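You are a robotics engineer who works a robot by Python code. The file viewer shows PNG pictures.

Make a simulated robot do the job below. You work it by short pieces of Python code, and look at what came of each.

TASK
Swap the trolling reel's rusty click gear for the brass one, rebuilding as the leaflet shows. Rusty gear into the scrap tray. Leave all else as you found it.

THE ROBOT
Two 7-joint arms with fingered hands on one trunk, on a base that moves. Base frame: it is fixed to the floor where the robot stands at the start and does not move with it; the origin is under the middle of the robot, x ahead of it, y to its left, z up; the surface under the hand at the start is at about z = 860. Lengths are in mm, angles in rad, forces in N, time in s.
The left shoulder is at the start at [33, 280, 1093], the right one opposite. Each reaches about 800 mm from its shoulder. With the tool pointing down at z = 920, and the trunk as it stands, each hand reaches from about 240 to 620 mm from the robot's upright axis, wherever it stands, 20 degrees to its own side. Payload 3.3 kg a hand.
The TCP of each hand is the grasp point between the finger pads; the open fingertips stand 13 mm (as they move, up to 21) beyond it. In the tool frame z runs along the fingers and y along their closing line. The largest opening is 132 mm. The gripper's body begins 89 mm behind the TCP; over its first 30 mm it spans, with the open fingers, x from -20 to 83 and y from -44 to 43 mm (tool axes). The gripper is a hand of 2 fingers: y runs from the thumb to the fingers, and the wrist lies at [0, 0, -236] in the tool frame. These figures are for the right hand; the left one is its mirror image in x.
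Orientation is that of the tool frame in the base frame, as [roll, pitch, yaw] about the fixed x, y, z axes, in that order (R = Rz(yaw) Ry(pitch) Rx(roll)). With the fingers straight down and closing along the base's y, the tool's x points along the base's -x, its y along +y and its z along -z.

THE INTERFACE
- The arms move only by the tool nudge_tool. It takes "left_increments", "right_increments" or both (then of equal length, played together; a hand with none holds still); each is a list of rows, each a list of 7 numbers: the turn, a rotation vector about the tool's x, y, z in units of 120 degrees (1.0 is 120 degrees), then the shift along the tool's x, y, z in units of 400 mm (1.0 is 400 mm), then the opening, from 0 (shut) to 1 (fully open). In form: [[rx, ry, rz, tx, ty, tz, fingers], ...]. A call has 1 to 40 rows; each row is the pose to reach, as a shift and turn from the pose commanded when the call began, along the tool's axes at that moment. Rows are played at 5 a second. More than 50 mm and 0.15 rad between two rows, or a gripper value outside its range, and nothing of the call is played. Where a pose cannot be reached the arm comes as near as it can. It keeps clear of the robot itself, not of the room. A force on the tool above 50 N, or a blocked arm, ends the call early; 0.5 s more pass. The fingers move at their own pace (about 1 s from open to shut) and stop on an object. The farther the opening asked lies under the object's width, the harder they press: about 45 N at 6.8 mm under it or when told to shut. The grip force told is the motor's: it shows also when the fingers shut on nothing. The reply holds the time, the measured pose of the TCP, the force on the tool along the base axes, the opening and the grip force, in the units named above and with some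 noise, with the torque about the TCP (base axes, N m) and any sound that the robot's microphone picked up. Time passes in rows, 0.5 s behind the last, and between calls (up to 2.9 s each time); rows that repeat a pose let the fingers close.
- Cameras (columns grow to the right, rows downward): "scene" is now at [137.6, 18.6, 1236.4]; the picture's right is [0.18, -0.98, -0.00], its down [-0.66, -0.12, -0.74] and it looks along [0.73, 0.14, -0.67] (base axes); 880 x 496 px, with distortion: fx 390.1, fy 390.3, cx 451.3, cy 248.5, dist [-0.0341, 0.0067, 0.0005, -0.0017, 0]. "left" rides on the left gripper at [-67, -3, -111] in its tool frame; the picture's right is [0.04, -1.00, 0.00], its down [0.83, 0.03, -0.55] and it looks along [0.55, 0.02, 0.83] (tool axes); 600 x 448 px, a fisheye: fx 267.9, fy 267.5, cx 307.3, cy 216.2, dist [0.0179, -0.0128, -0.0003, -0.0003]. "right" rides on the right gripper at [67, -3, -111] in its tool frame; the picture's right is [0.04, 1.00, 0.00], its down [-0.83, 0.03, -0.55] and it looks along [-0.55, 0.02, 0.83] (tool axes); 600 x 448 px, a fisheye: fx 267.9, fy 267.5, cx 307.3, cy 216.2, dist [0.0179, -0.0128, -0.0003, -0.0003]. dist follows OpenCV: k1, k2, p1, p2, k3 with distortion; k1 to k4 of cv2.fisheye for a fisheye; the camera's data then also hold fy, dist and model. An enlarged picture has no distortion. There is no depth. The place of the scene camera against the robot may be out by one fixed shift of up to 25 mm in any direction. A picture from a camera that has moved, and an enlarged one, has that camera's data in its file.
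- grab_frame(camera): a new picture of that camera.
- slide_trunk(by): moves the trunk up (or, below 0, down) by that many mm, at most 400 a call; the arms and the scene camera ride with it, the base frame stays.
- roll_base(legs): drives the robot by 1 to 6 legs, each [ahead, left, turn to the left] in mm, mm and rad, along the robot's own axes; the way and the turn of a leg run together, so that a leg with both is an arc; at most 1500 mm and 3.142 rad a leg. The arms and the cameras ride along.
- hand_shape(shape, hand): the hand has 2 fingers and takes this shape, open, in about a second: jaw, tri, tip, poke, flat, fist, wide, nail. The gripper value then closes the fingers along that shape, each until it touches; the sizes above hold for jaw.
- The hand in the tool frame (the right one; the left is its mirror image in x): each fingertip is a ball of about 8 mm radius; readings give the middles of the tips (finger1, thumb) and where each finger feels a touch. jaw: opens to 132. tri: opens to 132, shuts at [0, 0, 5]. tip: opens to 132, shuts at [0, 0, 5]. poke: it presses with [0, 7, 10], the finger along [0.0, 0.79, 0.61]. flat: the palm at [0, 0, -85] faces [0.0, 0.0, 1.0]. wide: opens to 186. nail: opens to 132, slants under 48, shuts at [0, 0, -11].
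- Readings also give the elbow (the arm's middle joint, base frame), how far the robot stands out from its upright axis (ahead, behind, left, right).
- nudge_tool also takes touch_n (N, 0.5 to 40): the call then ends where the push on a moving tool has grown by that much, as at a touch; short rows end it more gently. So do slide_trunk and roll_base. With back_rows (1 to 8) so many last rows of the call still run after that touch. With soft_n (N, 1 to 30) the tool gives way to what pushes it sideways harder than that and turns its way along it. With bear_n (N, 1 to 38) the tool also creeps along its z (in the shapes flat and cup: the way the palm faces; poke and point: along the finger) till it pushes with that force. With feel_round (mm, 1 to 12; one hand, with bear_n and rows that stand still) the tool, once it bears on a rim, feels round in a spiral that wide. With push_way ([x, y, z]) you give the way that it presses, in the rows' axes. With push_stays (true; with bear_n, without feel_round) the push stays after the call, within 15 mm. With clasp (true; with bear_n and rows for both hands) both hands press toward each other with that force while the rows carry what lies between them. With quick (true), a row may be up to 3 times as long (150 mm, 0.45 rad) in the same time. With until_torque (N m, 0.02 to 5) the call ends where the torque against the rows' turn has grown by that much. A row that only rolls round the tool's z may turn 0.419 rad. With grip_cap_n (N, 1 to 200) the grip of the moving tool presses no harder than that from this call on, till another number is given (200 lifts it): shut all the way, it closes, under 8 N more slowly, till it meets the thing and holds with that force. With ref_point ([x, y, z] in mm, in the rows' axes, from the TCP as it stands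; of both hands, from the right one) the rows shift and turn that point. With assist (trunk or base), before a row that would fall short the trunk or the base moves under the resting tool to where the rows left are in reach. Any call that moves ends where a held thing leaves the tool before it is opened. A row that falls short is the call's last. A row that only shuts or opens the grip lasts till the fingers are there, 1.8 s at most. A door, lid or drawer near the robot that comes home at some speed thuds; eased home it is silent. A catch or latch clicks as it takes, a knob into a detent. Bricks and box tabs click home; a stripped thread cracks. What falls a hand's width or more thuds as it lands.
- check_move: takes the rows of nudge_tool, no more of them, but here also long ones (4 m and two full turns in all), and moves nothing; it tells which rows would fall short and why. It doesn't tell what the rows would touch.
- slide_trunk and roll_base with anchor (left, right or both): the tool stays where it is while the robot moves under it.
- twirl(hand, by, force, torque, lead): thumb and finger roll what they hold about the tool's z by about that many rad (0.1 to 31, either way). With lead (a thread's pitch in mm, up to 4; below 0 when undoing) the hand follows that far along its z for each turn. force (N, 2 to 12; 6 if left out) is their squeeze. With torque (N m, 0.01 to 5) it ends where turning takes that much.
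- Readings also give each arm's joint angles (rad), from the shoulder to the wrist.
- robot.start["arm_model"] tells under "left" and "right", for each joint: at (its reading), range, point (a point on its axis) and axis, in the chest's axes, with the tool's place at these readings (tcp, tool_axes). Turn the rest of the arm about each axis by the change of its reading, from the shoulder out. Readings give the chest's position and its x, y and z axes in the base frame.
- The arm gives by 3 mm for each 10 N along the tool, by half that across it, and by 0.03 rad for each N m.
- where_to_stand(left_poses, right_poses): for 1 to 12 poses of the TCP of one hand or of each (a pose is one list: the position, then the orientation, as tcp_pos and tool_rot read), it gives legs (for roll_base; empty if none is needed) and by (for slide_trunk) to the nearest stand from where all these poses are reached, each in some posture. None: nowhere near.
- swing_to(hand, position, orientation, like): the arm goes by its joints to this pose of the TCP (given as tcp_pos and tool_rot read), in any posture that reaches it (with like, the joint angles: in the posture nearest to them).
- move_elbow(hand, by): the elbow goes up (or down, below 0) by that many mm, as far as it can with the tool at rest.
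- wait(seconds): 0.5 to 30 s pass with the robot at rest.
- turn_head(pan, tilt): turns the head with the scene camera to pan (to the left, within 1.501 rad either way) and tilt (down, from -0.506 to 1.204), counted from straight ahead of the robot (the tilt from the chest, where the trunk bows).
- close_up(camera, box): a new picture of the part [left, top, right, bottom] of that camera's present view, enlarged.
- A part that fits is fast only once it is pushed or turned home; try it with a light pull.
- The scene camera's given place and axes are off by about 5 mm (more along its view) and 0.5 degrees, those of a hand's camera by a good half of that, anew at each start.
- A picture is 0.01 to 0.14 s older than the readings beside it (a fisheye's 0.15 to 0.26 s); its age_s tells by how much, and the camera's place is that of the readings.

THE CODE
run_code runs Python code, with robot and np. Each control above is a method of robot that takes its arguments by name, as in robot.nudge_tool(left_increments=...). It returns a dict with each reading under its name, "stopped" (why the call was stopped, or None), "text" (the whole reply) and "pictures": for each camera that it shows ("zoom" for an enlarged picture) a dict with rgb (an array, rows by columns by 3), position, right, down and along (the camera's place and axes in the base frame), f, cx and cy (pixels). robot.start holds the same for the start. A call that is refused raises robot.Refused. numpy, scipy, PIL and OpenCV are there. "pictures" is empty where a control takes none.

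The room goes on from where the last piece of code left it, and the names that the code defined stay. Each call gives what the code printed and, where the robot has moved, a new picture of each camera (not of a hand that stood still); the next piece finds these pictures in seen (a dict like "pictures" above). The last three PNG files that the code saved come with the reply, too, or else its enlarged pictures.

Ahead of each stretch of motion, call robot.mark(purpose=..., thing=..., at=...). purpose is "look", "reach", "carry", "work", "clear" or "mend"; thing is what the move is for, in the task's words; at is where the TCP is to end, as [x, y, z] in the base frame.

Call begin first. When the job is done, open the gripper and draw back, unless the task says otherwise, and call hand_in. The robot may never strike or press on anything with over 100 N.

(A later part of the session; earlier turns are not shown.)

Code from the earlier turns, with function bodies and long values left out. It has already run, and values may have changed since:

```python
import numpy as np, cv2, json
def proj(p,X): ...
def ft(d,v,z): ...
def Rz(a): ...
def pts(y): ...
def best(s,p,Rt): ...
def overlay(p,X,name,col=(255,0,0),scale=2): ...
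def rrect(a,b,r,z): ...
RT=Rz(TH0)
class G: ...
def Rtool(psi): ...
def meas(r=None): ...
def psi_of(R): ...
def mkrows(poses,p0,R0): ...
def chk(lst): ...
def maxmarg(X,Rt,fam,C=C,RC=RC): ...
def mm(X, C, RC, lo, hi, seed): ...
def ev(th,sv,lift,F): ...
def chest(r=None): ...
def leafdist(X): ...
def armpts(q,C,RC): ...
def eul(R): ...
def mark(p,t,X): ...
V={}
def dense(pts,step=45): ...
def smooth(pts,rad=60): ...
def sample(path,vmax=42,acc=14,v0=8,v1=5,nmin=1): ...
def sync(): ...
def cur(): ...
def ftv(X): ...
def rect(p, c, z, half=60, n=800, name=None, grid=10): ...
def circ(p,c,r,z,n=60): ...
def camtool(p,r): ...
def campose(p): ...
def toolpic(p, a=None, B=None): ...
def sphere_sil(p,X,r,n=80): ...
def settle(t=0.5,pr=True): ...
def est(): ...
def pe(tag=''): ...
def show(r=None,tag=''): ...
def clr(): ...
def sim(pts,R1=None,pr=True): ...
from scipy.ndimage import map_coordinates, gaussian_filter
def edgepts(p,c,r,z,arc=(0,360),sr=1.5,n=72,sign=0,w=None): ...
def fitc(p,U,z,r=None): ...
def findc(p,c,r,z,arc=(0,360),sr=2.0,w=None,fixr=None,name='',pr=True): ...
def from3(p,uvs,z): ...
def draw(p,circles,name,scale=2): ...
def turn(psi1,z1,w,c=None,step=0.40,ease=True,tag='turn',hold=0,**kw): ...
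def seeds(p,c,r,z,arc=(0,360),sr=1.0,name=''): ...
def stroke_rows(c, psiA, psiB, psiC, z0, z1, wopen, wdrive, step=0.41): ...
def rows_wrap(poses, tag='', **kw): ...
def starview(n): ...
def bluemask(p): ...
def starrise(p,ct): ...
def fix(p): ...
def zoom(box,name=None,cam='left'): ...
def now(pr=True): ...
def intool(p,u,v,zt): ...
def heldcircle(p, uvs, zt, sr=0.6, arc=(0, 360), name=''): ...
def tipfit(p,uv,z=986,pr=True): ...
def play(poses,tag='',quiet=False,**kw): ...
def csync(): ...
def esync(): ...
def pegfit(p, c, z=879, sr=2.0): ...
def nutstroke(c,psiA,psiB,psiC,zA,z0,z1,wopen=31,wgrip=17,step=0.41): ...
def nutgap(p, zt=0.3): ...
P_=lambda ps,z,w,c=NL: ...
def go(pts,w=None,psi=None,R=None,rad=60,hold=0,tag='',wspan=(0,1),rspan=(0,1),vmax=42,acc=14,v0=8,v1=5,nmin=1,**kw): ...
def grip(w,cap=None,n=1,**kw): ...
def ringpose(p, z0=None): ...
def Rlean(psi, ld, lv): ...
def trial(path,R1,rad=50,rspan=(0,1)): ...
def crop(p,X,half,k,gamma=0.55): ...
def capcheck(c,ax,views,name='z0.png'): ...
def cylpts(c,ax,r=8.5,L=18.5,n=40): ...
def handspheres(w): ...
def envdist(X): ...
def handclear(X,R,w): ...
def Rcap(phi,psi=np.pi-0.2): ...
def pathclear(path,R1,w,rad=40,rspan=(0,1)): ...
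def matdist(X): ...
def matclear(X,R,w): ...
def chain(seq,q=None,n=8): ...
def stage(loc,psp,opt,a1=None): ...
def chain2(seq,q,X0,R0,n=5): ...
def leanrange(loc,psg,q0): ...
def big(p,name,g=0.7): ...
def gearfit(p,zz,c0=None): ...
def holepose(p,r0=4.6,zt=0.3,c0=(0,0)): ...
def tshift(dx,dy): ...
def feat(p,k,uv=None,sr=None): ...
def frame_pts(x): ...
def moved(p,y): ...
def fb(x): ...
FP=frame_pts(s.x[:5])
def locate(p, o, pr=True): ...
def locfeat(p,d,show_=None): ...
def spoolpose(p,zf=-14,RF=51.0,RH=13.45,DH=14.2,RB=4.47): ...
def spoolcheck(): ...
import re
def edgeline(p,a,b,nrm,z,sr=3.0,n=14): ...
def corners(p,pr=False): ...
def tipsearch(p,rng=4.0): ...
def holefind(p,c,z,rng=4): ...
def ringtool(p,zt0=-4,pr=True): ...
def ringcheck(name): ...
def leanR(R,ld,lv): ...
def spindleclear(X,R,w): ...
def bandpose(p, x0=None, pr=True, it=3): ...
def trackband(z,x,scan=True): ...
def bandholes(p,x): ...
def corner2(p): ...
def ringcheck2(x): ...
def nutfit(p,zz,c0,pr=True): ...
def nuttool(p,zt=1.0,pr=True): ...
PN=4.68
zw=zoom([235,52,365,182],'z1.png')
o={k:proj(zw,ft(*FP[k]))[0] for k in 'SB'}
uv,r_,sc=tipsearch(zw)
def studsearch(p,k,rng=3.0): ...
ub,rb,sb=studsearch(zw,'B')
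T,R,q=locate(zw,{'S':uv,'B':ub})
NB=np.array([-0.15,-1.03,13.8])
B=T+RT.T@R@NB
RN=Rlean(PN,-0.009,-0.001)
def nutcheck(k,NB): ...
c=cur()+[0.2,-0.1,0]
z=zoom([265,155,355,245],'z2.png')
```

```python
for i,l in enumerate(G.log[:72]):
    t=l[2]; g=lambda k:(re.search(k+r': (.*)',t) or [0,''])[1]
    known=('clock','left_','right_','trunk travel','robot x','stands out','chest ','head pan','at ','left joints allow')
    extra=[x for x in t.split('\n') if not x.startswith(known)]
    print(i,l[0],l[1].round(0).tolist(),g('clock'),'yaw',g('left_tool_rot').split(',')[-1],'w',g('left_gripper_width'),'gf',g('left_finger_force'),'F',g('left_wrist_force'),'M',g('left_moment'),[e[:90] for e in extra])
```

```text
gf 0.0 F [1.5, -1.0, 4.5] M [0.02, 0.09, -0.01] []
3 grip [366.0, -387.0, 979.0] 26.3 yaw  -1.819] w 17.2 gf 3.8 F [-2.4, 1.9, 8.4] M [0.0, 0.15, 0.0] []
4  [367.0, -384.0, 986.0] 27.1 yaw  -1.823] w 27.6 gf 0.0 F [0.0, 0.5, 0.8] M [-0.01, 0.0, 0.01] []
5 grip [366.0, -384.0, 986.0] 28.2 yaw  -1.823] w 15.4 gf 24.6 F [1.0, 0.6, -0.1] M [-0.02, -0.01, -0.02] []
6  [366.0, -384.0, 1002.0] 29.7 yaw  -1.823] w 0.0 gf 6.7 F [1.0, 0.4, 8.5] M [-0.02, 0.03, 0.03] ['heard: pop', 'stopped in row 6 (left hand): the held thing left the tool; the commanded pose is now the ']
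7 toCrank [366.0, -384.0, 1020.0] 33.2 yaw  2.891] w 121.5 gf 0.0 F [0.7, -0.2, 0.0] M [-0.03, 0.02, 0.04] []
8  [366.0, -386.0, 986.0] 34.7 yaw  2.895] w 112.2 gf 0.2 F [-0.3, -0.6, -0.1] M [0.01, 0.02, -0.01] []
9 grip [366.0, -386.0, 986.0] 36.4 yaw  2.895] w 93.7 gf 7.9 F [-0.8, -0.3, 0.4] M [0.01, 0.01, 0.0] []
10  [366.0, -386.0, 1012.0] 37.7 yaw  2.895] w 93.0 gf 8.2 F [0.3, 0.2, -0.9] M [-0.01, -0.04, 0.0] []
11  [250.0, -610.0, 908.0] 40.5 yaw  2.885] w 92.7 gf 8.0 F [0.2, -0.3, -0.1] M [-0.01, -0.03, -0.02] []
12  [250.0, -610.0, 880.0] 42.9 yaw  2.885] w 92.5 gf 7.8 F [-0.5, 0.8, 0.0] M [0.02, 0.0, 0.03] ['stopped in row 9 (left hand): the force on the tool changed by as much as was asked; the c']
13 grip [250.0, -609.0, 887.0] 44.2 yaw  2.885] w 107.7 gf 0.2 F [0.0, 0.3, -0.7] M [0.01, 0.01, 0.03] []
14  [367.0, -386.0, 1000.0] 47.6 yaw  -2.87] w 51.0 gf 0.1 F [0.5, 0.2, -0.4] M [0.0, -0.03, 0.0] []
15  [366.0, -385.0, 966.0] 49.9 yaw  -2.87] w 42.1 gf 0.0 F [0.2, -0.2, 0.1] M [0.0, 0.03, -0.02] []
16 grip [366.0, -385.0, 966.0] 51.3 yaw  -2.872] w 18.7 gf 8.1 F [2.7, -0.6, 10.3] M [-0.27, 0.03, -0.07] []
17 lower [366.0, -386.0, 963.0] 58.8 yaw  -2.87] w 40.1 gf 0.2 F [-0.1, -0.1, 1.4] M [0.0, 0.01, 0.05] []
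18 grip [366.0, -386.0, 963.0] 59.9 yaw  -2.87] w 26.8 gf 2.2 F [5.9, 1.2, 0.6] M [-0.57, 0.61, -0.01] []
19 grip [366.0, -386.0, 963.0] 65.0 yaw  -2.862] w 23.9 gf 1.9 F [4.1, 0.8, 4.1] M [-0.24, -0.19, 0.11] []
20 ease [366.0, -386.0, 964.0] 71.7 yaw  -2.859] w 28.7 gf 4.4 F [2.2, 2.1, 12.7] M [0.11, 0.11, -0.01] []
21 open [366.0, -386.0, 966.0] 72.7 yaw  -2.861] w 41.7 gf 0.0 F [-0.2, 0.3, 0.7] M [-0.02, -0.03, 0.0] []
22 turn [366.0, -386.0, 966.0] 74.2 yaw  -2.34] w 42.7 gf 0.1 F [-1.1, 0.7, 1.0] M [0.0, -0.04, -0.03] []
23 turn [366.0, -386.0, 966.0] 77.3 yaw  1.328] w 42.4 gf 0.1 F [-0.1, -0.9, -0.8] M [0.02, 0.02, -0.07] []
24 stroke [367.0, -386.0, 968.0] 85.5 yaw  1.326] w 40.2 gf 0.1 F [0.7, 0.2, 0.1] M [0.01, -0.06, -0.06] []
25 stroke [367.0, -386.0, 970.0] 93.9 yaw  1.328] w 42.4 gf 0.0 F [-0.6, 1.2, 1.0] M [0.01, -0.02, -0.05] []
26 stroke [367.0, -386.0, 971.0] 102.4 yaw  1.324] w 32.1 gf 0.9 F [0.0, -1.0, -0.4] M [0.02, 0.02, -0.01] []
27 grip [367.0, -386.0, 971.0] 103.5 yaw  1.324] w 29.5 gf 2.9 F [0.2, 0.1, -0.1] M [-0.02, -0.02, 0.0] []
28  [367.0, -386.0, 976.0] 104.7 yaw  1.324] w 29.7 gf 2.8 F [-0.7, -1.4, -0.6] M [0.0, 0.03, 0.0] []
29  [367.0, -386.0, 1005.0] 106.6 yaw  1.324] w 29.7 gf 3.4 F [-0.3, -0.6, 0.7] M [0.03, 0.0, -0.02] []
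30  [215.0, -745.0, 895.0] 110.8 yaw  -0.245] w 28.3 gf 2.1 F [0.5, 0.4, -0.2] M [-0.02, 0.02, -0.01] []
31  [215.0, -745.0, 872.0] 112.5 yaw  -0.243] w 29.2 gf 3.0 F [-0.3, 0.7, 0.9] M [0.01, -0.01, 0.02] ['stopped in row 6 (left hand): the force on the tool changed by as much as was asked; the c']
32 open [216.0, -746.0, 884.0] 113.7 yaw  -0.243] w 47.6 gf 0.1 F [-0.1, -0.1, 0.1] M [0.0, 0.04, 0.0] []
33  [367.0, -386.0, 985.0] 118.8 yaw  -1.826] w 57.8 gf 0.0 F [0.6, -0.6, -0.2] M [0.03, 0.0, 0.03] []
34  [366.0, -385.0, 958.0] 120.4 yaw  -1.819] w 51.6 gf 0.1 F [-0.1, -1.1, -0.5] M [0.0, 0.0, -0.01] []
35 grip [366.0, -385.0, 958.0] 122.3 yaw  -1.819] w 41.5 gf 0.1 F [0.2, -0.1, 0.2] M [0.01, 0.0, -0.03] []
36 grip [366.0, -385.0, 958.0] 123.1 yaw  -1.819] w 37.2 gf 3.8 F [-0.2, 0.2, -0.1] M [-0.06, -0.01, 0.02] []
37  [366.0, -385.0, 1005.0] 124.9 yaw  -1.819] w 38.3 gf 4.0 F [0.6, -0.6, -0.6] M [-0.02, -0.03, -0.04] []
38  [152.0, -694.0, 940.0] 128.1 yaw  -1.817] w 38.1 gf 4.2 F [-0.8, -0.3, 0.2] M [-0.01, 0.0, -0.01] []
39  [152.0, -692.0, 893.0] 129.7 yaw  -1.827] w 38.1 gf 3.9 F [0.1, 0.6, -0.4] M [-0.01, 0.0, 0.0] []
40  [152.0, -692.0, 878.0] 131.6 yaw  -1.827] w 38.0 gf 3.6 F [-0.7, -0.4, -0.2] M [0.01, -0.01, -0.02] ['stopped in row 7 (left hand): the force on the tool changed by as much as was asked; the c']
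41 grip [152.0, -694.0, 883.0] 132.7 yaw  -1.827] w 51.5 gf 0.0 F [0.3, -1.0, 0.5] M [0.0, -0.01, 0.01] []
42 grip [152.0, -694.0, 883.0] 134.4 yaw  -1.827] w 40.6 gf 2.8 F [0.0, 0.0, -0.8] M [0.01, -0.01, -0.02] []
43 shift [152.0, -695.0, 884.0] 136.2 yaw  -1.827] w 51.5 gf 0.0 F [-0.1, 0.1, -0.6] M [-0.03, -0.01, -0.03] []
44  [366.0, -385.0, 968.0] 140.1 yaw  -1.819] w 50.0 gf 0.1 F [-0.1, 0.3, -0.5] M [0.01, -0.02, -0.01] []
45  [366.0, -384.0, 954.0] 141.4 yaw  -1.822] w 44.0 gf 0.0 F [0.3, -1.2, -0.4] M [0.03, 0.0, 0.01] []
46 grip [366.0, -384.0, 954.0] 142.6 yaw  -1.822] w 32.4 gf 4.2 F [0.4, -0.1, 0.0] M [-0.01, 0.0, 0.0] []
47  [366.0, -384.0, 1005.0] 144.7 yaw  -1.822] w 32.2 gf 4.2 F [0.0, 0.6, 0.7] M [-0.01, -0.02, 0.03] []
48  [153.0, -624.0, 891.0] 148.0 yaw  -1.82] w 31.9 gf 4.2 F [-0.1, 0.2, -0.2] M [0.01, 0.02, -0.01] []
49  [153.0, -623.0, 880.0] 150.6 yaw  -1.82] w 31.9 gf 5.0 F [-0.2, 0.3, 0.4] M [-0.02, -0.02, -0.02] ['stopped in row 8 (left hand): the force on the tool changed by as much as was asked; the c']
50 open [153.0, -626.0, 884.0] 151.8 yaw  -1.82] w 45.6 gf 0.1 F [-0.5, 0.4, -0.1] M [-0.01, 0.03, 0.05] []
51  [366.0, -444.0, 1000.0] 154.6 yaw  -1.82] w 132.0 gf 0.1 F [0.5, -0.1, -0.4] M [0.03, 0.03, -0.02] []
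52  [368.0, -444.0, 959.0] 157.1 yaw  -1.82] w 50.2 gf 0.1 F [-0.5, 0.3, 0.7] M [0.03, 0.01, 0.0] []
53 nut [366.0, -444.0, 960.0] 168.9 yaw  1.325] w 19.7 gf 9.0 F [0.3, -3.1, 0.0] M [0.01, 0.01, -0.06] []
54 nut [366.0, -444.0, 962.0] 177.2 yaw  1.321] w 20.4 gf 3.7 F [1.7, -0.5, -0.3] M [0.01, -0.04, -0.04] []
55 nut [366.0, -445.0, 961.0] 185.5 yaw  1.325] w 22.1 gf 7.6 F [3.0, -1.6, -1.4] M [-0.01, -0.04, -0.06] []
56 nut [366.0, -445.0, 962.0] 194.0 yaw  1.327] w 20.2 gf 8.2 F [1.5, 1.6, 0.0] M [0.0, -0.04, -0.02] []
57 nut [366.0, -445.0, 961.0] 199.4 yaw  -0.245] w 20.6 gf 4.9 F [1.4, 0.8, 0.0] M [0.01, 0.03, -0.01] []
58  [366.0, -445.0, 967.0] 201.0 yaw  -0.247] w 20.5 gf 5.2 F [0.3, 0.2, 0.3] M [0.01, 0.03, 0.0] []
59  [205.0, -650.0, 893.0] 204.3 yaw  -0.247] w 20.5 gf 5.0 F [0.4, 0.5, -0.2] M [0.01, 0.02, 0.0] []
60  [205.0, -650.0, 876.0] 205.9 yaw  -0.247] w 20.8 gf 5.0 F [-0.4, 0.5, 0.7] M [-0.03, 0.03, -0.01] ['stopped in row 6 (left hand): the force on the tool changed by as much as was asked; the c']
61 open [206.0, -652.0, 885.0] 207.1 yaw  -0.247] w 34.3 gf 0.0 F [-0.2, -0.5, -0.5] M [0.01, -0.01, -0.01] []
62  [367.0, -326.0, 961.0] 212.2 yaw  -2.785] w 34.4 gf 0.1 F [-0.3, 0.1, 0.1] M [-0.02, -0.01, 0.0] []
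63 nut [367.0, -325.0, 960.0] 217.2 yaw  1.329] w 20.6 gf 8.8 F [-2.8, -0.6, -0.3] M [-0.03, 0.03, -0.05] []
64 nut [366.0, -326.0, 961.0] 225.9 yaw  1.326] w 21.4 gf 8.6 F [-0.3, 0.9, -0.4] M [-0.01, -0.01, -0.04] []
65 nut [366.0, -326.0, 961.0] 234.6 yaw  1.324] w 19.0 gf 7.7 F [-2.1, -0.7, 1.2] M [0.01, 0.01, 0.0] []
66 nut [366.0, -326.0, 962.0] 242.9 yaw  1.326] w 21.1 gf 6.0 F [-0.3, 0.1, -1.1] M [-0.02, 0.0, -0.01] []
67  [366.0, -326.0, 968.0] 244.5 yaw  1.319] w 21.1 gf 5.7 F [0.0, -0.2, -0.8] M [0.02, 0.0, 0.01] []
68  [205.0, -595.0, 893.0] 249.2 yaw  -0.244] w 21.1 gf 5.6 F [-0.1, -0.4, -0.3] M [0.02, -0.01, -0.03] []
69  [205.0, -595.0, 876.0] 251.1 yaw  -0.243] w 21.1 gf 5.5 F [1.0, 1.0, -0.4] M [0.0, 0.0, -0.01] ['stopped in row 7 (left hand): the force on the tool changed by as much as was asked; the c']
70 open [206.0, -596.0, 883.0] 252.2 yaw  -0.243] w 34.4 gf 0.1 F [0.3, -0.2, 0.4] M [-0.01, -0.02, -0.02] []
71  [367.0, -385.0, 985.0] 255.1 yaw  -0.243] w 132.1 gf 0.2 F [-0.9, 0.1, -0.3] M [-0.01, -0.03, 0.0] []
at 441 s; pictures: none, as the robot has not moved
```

```python
LEAN=[-0.004,0.0]
def npose(ax,ps,z,w,off=(0.1,-1.1)):
    R=Rlean(ps,*LEAN); o=RT.T@R@np.array([off[0],off[1],0]); return (ft(ax[0]-o[0],ax[1]-o[1],z),R,w/132.)
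def arc(ax,p0,p1,z0,z1,w,step=0.40,**k):
    n=int(np.ceil(abs(p1-p0)/step)); return [npose(ax,p0+(p1-p0)*(i+1)/n,z0+(z1-z0)*(i+1)/n,w,**k) for i in range(n)]
c=cur(); o=RT.T@G.cmd[1]@np.array([0.1,-1.1,0]); AXN=c[:2]+o[:2]+[-0.4,0.1]; ZN=c[2]-0.2; print(AXN,ZN)
mark('work','thumb nut 1',(366.4,-326.2,958.7))
r=play([npose(AXN,PN-0.15,ZN,16)]+arc(AXN,PN-0.15,-0.62,ZN,ZN-0.85,16),'screw',until_torque=0.15); ZN-=0.85
settle(); z=zoom([265,155,355,245],'z2.png'); V['n5']=z; nuttool(z,1.4)
```

```text
[ 373.  -328.8] 959.9
screw t444.6 tcp [ 367.8 -325.1  959.6] psi -0.609 lean 0.003 0.001 F [ 2.  -0.4  0.8] M [-0.01, -0.01, 0.0] w 21.8 gf 8.1
   > left_touch: [[-0.4, 11.0, 5.1], [0.2, -12.1, 3.6]]
 t445.1 tcp [ 367.8 -325.   959.6] psi -0.606 lean 0.003 0.000 F [ 2.2 -0.4  1.9] M [0.02, -0.04, 0.02] w 21.8 gf 8.2
   > left_touch: [[0.1, 11.1, 4.6], [0.1, -12.1, 3.7]]
   cam-tcp [ 365.7 -324.8  960.4] psi -0.6062 lean 0.0004 0.0007 cmd [ 373.7 -327.9  959. ]
   nut top in tool [0.06, -0.62, 1.4] bore r 3.35 outer far 12.33 near 12.29
at 445 s; pictures: scene, left, z2.png
```

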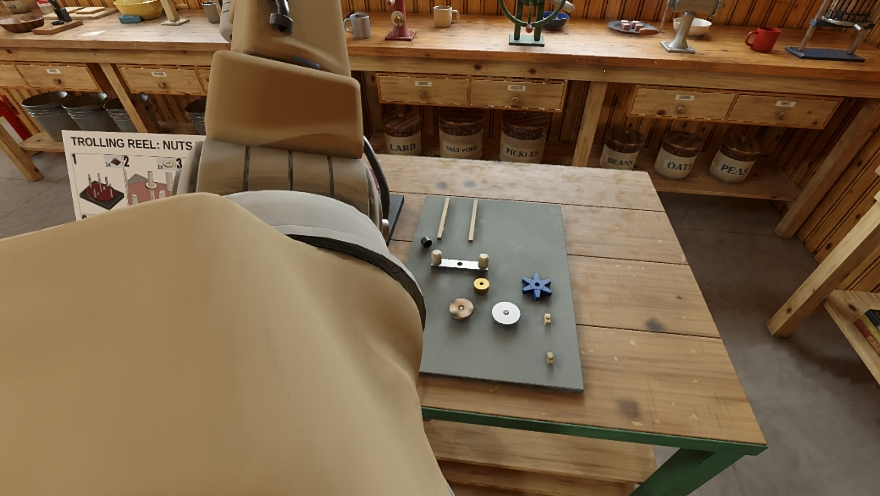

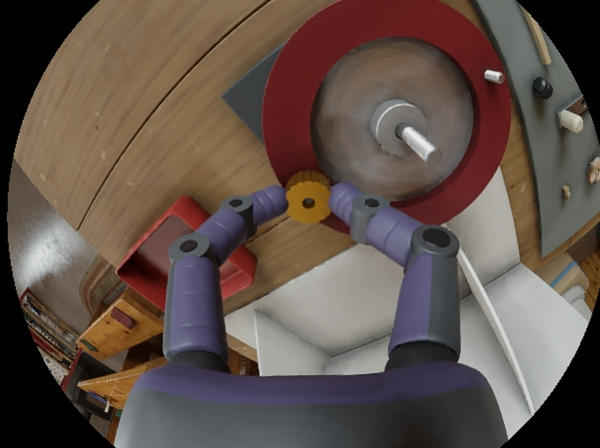

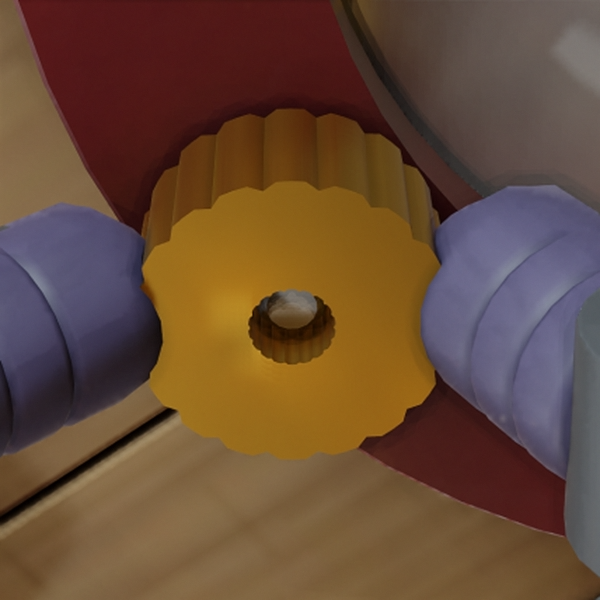

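```python
def tipdepth(p,zt=1.4):
    h,_=nuttool(p,zt,False); q=toolpic(p); im=gaussian_filter(p['rgb'].astype(float).mean(2),0.8); t=np.radians(np.arange(-100,101,10)); best=None
    for dep in np.arange(0,4.6,0.05):
        for dy in (-0.2,0,0.2):
            v=[]
            for rr in (1.75,2.25):
                uv=proj(q,np.c_[h[0]+rr*np.cos(t),h[1]+dy+rr*np.sin(t),np.full(len(t),zt+dep)]); v.append(map_coordinates(im,[uv[:,1],uv[:,0]],order=1))
            sc=(v[0]-v[1]).mean()
            if best is None or sc>best[0]: best=(sc,dep,dy)
    print('   stud tip depth %.2f (score %.0f)'%(best[1],best[0])); return best[1]
tipdepth(z); tipdepth(V['x2'],0.3); tipdepth(V['x1'],1.0)
def back(ax,p0,p1,z,wopen=31,wgrip=16):
    return [npose(ax,p0,z,wopen)]*2+arc(ax,p0,p1,z,z,wopen,step=0.41)+[npose(ax,p1,z,wgrip)]*3
AXN=AXN+[0.3,0]
r=play(back(AXN,-0.62,PN,ZN)+arc(AXN,PN,-0.62,ZN,ZN-0.85,16),'screw'); ZN-=0.85
settle(); z=zoom([265,155,355,245],'z2.png'); V['n6']=z; nuttool(z,1.4); tipdepth(z)
```

```text
stud tip depth 3.25 (score 40)
   stud tip depth 1.20 (score 138)
   stud tip depth 0.75 (score 45)
screw t453.7 tcp [ 366.3 -324.7  958.8] psi -0.609 lean -0.000 -0.000 F [-1.1 -2.   0.4] M [0.0, 0.02, 0.04] w 20.6 gf 7.9
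   > left_touch: [[-1.6, 11.6, 5.2], [1.5, -12.1, 4.6]]
 t454.2 tcp [ 366.4 -324.6  958.7] psi -0.606 lean 0.001 -0.000 F [-0.7 -1.7  0.9] M [-0.0, 0.02, 0.01] w 20.4 gf 7.9
   > left_touch: [[-1.2, 11.8, 5.1], [1.6, -11.7, 5.6]]
   cam-tcp [ 366.5 -324.6  957.8] psi -0.6061 lean -0.0010 -0.0011 cmd [ 374.  -327.9  958.2]
   nut top in tool [0.76, -0.45, 1.4] bore r 3.36 outer far 12.39 near 12.38
   stud tip depth 2.25 (score 76)
at 454 s; pictures: scene, z2.png
```

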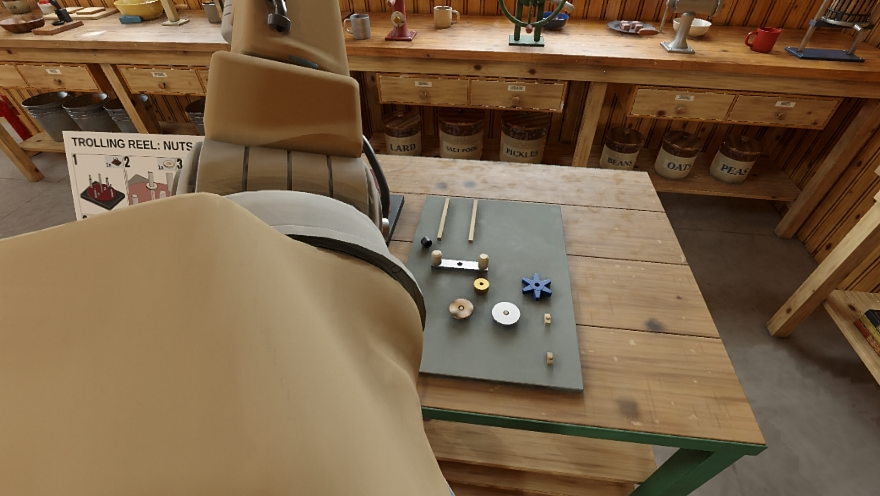

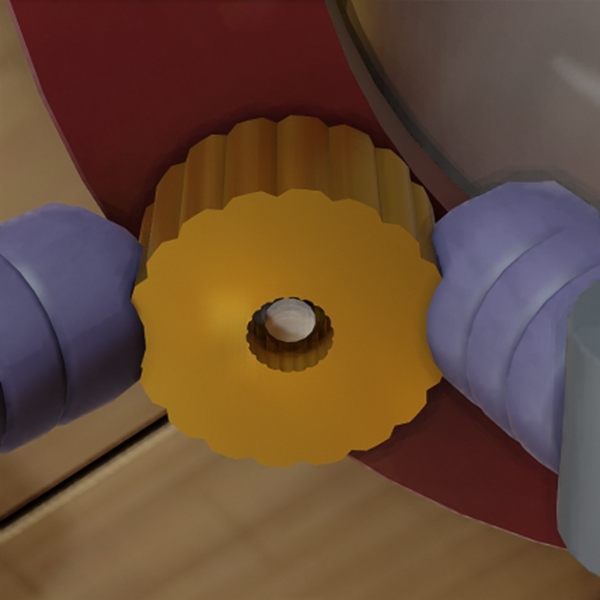

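```python
def curpsi(lo=-1.0):
    ps=psi_of(G.cmd[1]); return (ps-lo)%(2*np.pi)+lo
ZN+=0.8; AXN=AXN+[-0.2,-0.3]
r=play(back(AXN,-0.62,PN,ZN),'back')
r=play(arc(AXN,PN,-0.62,ZN,ZN-0.6,16),'screw',until_torque=0.16); ZN-=0.6
if not r['stopped']:
    z=zoom([265,155,355,245],'z1.png'); tipdepth(z,0.8)
    r=play(back(AXN,-0.62,PN,ZN,wgrip=13),'back',grip_cap_n=14)
    r=play(arc(AXN,PN,-0.62,ZN,ZN-0.2,13,step=0.25),'screw',until_torque=0.16)
settle(); z=zoom([265,155,355,245],'z2.png'); V['n7']=z; nuttool(z,0.8); tipdepth(z,0.8)
```

```text
back t459.9 tcp [ 367.6 -327.1  959.6] psi -1.586 lean 0.002 -0.002 F [-2.3 -0.9 -0.1] M [0.01, 0.0, 0.05] w 22.2 gf 7.9
   > left_touch: [[1.0, 11.9, 4.1], [2.6, -13.3, 5.1]]
screw t463.2 tcp [ 368.  -325.3  959.6] psi -0.609 lean 0.001 0.003 F [-1.8 -1.9 -0.5] M [-0.01, 0.01, 0.02] w 19.8 gf 8.0
   > left_touch: [[0.1, 12.0, 5.0], [0.2, -11.9, 5.5]]
   stud tip depth 1.55 (score 90)
back t468.7 tcp [ 367.5 -325.2  958.4] psi -1.586 lean 0.003 -0.000 F [-1.9 -0.5 -0.1] M [0.01, 0.0, 0.02] w 19.2 gf 14.4
   > left_touch: [[-0.9, 12.0, 5.2], [1.0, -11.5, 4.7]]
screw t473.6 tcp [ 367.7 -324.7  958.1] psi -0.279 lean -0.001 0.002 F [-0.4 -1.9 -0.8] M [0.02, 0.0, 0.08] w 19.1 gf 13.8
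   > left_touch: [[-0.5, 12.5, 5.6], [1.0, -12.1, 4.6]]
   > stopped in row 22 (left hand): the torque grew by the amount asked; the commanded pose is now the measured one
 t474.1 tcp [ 367.8 -324.6  958.1] psi -0.279 lean -0.001 0.002 F [-1.2 -2.6  0.1] M [-0.03, -0.03, 0.05] w 19.1 gf 13.9
   > left_touch: [[-1.1, 12.3, 5.0], [0.9, -12.5, 5.1]]
   cam-tcp [ 365.9 -324.5  957.5] psi -0.2782 lean 0.0003 -0.0001 cmd [ 367.7 -324.7  958.1]
   nut top in tool [-0.41, -0.28, 0.8] bore r 3.11 outer far 12.47 near 12.03
   stud tip depth 0.35 (score 74)
at 474 s; pictures: scene, left, z1.png, z2.png
```

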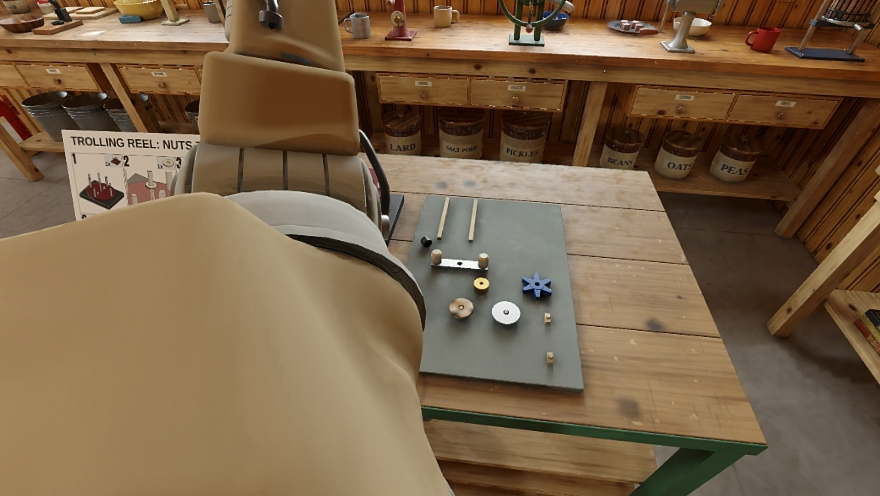

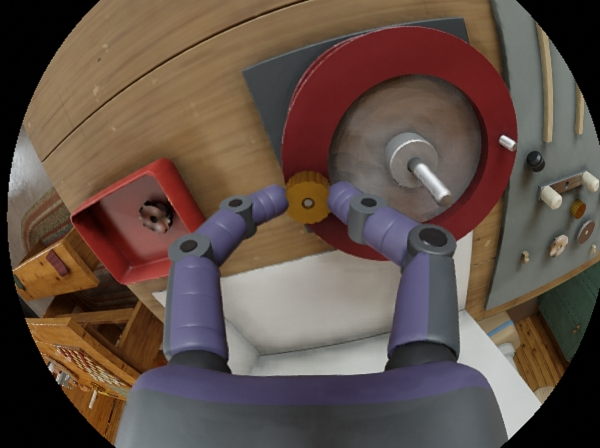

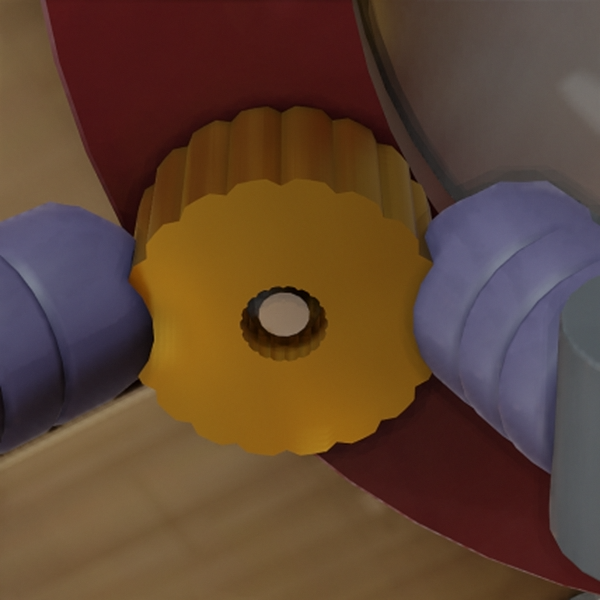

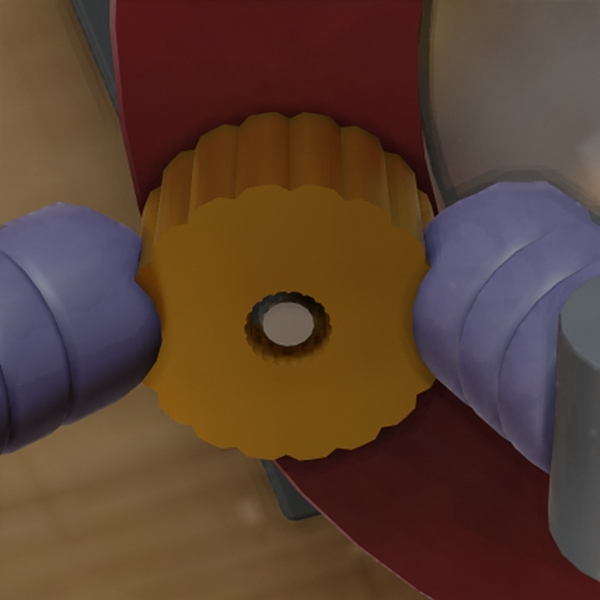

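```python
def lobes(p,zt=0.6,n=None):
    h,_=nuttool(p,zt,False); q=toolpic(p); im=gaussian_filter(p['rgb'][...,0].astype(float)-p['rgb'][...,2],0.7)
    ts=np.radians(np.arange(-55,55.1,0.5)); rs=np.linspace(11,13.5,51)
    X=np.stack([h[0]+rs[None]*np.cos(ts)[:,None],h[1]+rs[None]*np.sin(ts)[:,None],np.full((len(ts),51),zt)],-1); uv=proj(q,X.reshape(-1,3))
    v=map_coordinates(im,[uv[:,1],uv[:,0]],order=1,mode='nearest').reshape(len(ts),51); rr=rs[np.gradient(v,axis=1).argmin(1)]; rr=np.clip(rr-np.polyval(np.polyfit(ts,rr,2),ts),-.5,.5)
    N=n or max(range(14,26),key=lambda k:abs((rr*np.exp(1j*k*ts)).sum())); ph=np.angle((rr*np.exp(1j*N*ts)).sum())/N
    w=(psi_of(campose(p)[1])-ph)%(2*np.pi/N); print('   lobes',N,'world phase %.3f of %.3f'%(w,2*np.pi/N)); return w
lobes(z)
c=cur(); R0=G.cmd[1]
r=play([(G.cmd[0],Rz(-a)@R0,G.g) for a in (0.08,0.16,0.24,0.30,0.30,0.30)],'snug',until_torque=0.25)
z=zoom([265,155,355,245],'z2.png'); now(); lobes(z); print(G.st['text'].split('\n')[-3:])
```

```text
lobes 18 world phase 0.198 of 0.349
snug t475.7 tcp [ 369.4 -326.   958.3] psi -0.571 lean 0.011 -0.004 F [ 3.3 -6.  -0.1] M [-0.01, -0.02, 0.12] w 19.0 gf 13.7
   > left_touch: [[2.1, 11.1, 4.2], [1.4, -12.6, 4.4]]
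   cam-tcp [ 370.6 -326.6  958.6] psi -0.5722 lean 0.0084 -0.0050 cmd [ 367.7 -324.7  958.1]
   lobes 18 world phase 0.196 of 0.349
['chest position: [-1.6, -163.3, 1226.2]', 'chest axes: [[0.1929, -0.981, -0.0211], [0.9812, 0.193, -0.0028], [0.0068, -0.0201, 0.9998]]', 'head pan, tilt: [1.25, 0.75]']
at 476 s; pictures: scene, left, z2.png
```

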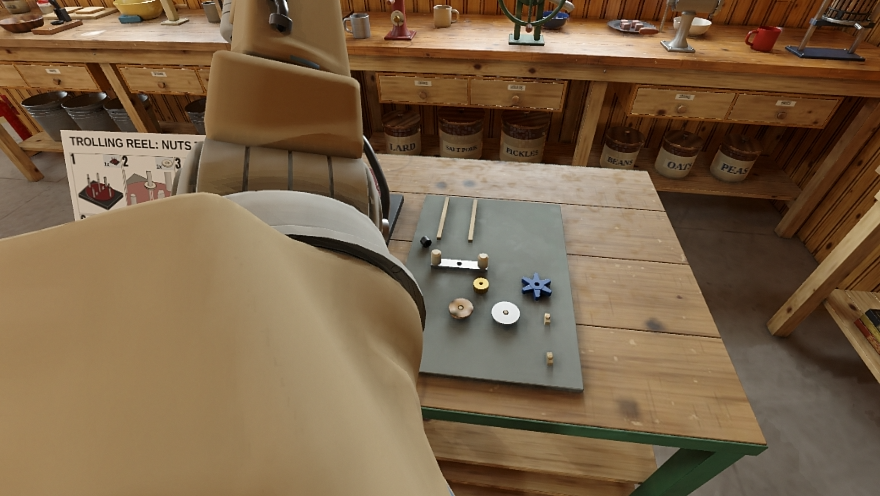

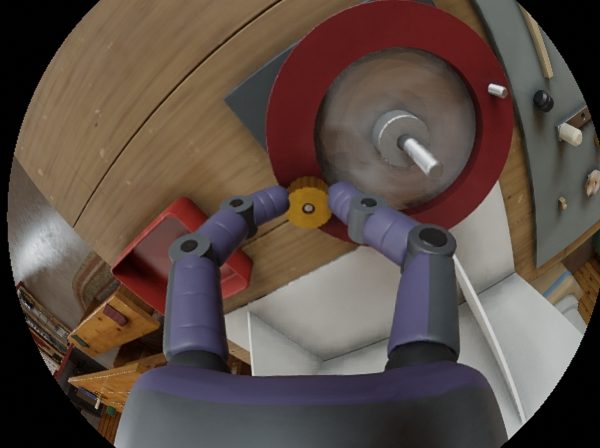

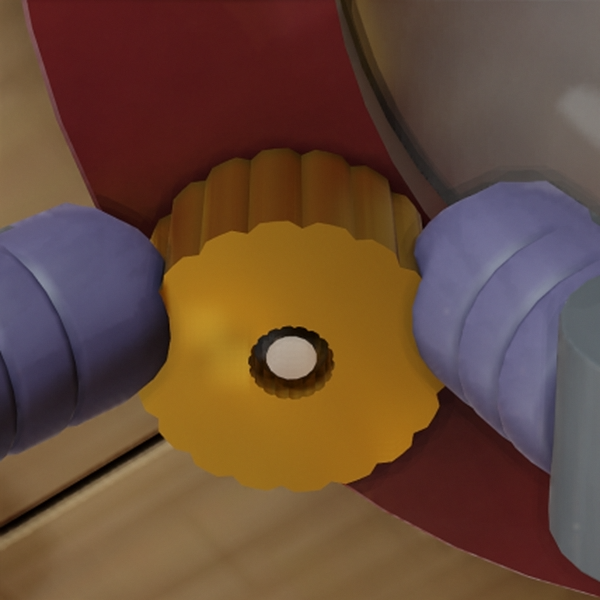

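```python
mark('clear','thumb nut 1',(366.4,-326,1010))
c=cur()+[-0.8,0.5,0]; r=play([(ft(*c),G.cmd[1],w/132) for w in (24,31)],'open',grip_cap_n=8)
mark('reach','thumb nut 2',(205.7,-652,884))
def gopsi(path,psi0,psi1,w,rad,rspan=(0,1),wspan=(0,1),lean=(0,0),vmax=40,acc=11,v0=4,v1=4,tag='',check=False,**kw):
    nmin=int(np.ceil(abs(psi1-psi0)/0.145/(rspan[1]-rspan[0])))+1
    X=sample(smooth([cur()]+path,rad),vmax,acc,v0,v1,nmin); n=len(X); poses=[]; worst={}
    for i,x in enumerate(X):
        t=(i+1)/n; b=np.clip((t-rspan[0])/(rspan[1]-rspan[0]),0,1); a=np.clip((t-wspan[0])/(wspan[1]-wspan[0]),0,1)
        g=G.g if w is None else G.g+(w/132-G.g)*a; R=Rlean(psi0+(psi1-psi0)*b,*lean); poses.append((ft(*x),R,g))
        for k,v in handclear(x,R,g*132).items():
            if v<worst.get(k,(1e9,))[0]: worst[k]=(v,x.round().tolist())
    if check:
        print(n,worst); print(robot.check_move(left_increments=mkrows(poses,*G.cmd))['text'].split('\n')[0]); return
    return play(poses,tag,**kw)
path=[(c[0],c[1],1016),(358,-560,1010),(215,-650,962),(201,-652,928),(201,-652,903)]
gopsi(path,-0.58,np.pi-0.01,36,[20,60,40,14],rspan=(0.1,0.88),check=True)
```

```text
open t478.1 tcp [ 366.9 -323.8  958.1] psi -0.576 lean 0.002 0.002 F [-0.5  0.7 -0.2] M [-0.02, -0.01, 0.02] w 32.4 gf 0.1
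34 {'sheet': (56.8, [285.0, -606.0, 986.0]), 'foot': (124.9, [367.0, -324.0, 961.0]), 'plate': (67.6, [367.0, -324.0, 961.0]), 'red': (57.6, [367.0, -324.0, 961.0]), 'pillar': (8.2, [367.0, -324.0, 961.0]), 'fin': (125.6, [367.0, -324.0, 961.0])}
left hand would fall short: row 26, 27, 28, 29, 30, 31, 32, 33, 34 (row 26: joint 2, 7 at its end (1 is at the shoulder); short by 5.0 mm and 2.042 rad; another posture of the arm reaches the last pose; with assist the robot looks for a place from which the rows are in reach)
at 478 s; pictures: scene, left
```

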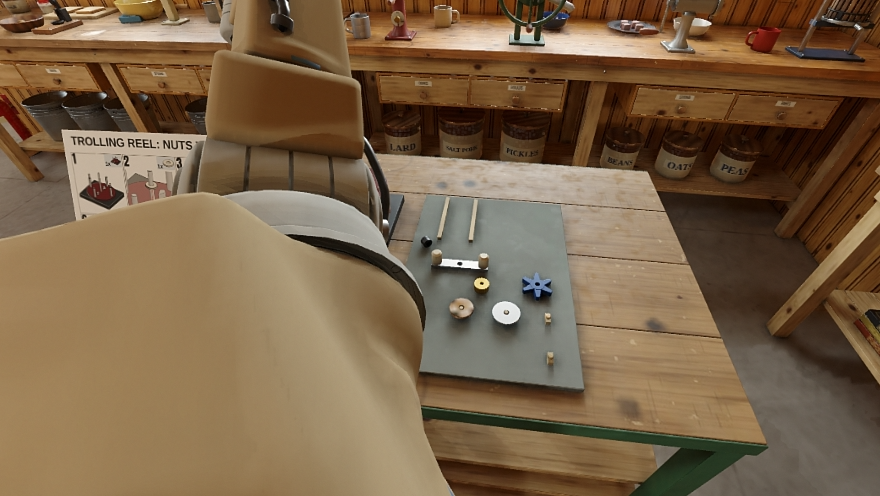

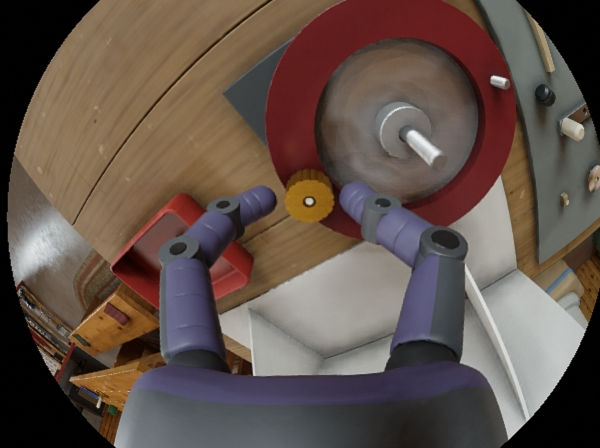

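```python
def unwrap(rows):
    out=[]; prev=np.zeros(3)
    for r_ in rows:
        v=np.array(r_[:3])*np.radians(120); n=np.linalg.norm(v)
        if n>1e-9:
            cands=[v*(n+2*np.pi*k)/n for k in (-1,0,1)]; v=min(cands,key=lambda u:np.linalg.norm(u-prev))
        prev=v; out.append([*(v/np.radians(120)).tolist(),*r_[3:]])
    return out
_mk=mkrows
def gopsi(path,psi0,psi1,w,rad,rspan=(0,1),wspan=(0,1),lean=(0,0),vmax=40,acc=11,v0=4,v1=4,tag='',check=False,**kw):
    nmin=int(np.ceil(abs(psi1-psi0)/0.145/(rspan[1]-rspan[0])))+1
    X=sample(smooth([cur()]+path,rad),vmax,acc,v0,v1,nmin); n=len(X); poses=[]; worst={}
    for i,x in enumerate(X):
        t=(i+1)/n; b=np.clip((t-rspan[0])/(rspan[1]-rspan[0]),0,1); a=np.clip((t-wspan[0])/(wspan[1]-wspan[0]),0,1)
        g=G.g if w is None else G.g+(w/132-G.g)*a; R=Rlean(psi0+(psi1-psi0)*b,*lean); poses.append((ft(*x),R,g))
        for k,v in handclear(x,R,g*132).items():
            if v<worst.get(k,(1e9,))[0]: worst[k]=(v,x.round().tolist())
    if check:
        print(n,worst); print(robot.check_move(left_increments=unwrap(mkrows(poses,*G.cmd)))['text'].split('\n')[0]); return
    return play(poses,tag,**kw)
gopsi(path,-0.58,np.pi-0.01,36,[20,60,40,14],rspan=(0.1,0.88),check=True)
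```

```text
34 {'sheet': (56.8, [285.0, -606.0, 986.0]), 'foot': (124.9, [367.0, -324.0, 961.0]), 'plate': (67.6, [367.0, -324.0, 961.0]), 'red': (57.6, [367.0, -324.0, 961.0]), 'pillar': (8.2, [367.0, -324.0, 961.0]), 'fin': (125.6, [367.0, -324.0, 961.0])}
every row is in reach
at 478 s; pictures: scene
```

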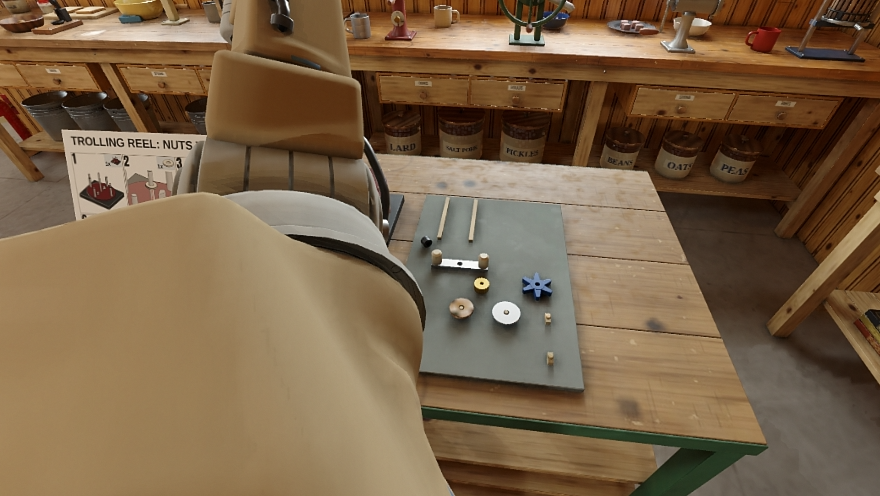

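```python
r=gopsi(path,-0.58,2.5,36,[20,60,40,14],rspan=(0.1,0.88)); clr(); settle()
z=zoom([265,135,355,225],'z1.png'); V['n8']=z; cn,rn=nutfit(z,882.7,(205.7,-652))
```

```text
t484.2 tcp [ 201.3 -653.   902.1] psi 2.503 lean 0.003 0.001 F [ 0.7 -0.6 -0.1] M [-0.01, 0.01, -0.01] w 36.3 gf 0.1
   leaflet clearance upper/fore/wrist/hand [231, 191, 177, 176] elbow [ 185. -520. 1363.] q [-0.412, 2.194, -0.253, 2.178, -0.661, 0.094, 1.204]
 t484.7 tcp [ 201.1 -653.   902.4] psi 2.503 lean 0.003 0.001 F [ 0.1 -0.1 -0.2] M [-0.01, 0.01, 0.0] w 36.3 gf 0.1
   cam-tcp [ 200.8 -653.3  902.4] psi 2.5019 lean 0.0041 0.0016 cmd [ 201. -652.  903.]
   nut z 882.7 bore [ 204.6 -652.1] 3.3 outer [ 204.6 -652.1] 12.26 tcp [ 200.8 -653.3  902.4]
at 485 s; pictures: scene, left, z1.png
```

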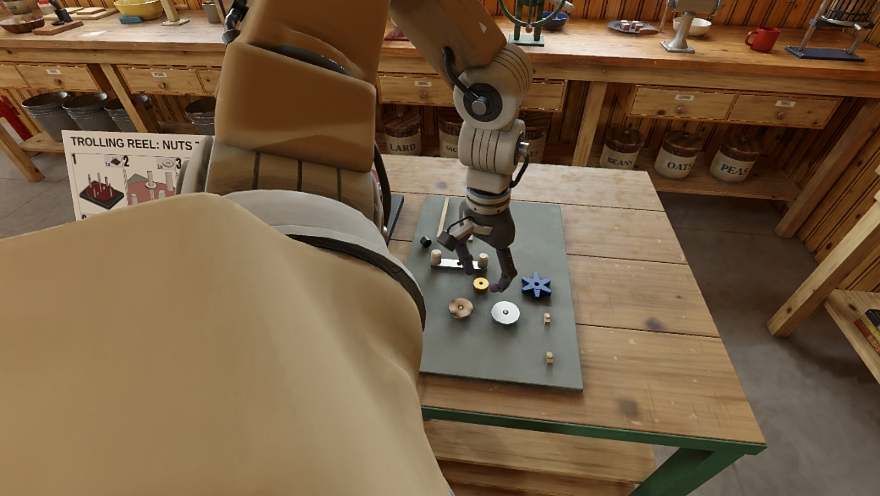

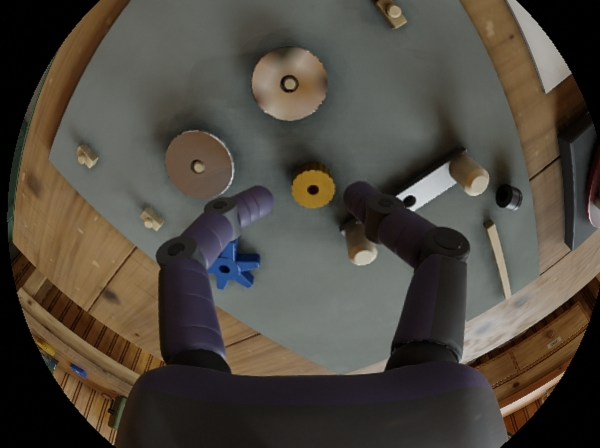

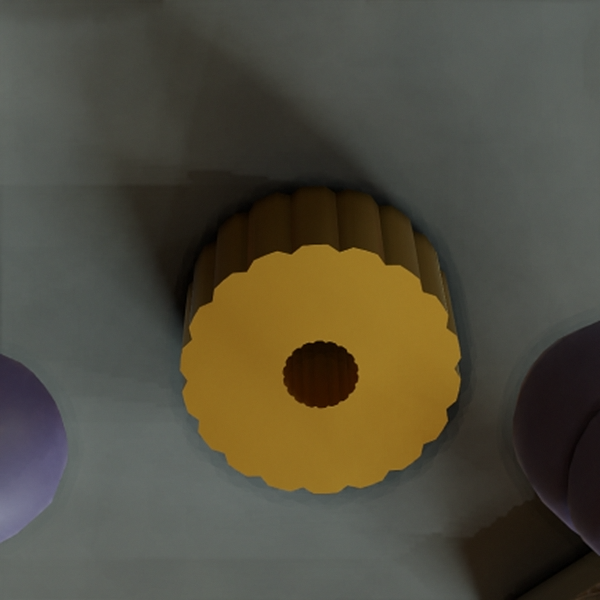

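```python
c=cur()+[3.7,1.1,-17.7]
r=go([(c[0],c[1],c[2]+9),c],w=31,rad=5,vmax=4.5,acc=2,v0=3,v1=1.5,touch_n=2.5); settle()
z=zoom([265,155,355,245],'z1.png'); h,ro=nuttool(z,1.4); zt=1.4+112*(12.22/ro-1); h,_=nuttool(z,zt)
if np.hypot(h[0],h[1])<3 and not r['stopped']:
    c=cur()+tshift(h[0],h[1]+0.3)
    r=play([(ft(*c),G.cmd[1],w/132) for w in (28,16,16,16)],'grip',grip_cap_n=8); settle()
    z=zoom([265,155,355,245],'z2.png'); V['n9']=z; nuttool(z,1.4)
```

```text
t486.0 tcp [ 205.6 -652.6  885.1] psi 2.503 lean 0.003 0.001 F [ 0.4 -0.6  0.4] M [0.05, 0.01, -0.03] w 31.2 gf 0.1
 t486.5 tcp [ 205.5 -652.4  885.3] psi 2.503 lean 0.003 0.001 F [0.1 0.2 0.3] M [0.02, 0.03, 0.02] w 31.1 gf 0.0
   cam-tcp [ 206.1 -651.6  885. ] psi 2.5020 lean 0.0048 0.0019 cmd [ 204.7 -650.9  885.3]
   nut top in tool [-0.55, 0.11, 1.4] bore r 3.28 outer far 12.05 near 12.07
   nut top in tool [0.33, 0.15, 2.9] bore r 3.32 outer far 12.20 near 12.23
grip t488.6 tcp [ 206.1 -652.8  884.8] psi 2.503 lean 0.003 0.001 F [-0.1  0.  -0.1] M [-0.02, -0.03, 0.0] w 21.9 gf 7.7
   > left_touch: [[0.9, 11.6, 4.0], [-0.5, -11.9, 3.4]]
 t489.1 tcp [ 206.2 -652.9  884.8] psi 2.503 lean 0.003 0.001 F [ 0.3 -0.4  0. ] M [-0.03, -0.01, -0.02] w 21.9 gf 7.4
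   > left_touch: [[1.1, 11.8, 4.7], [-1.0, -12.2, 3.9]]
   cam-tcp [ 206.4 -652.7  883.6] psi 2.5042 lean 0.0059 0.0016 cmd [ 204.7 -651.5  885.3]
   nut top in tool [-0.14, -0.25, 1.4] bore r 3.29 outer far 12.08 near 12.14
at 489 s; pictures: scene, left, z1.png, z2.png
```

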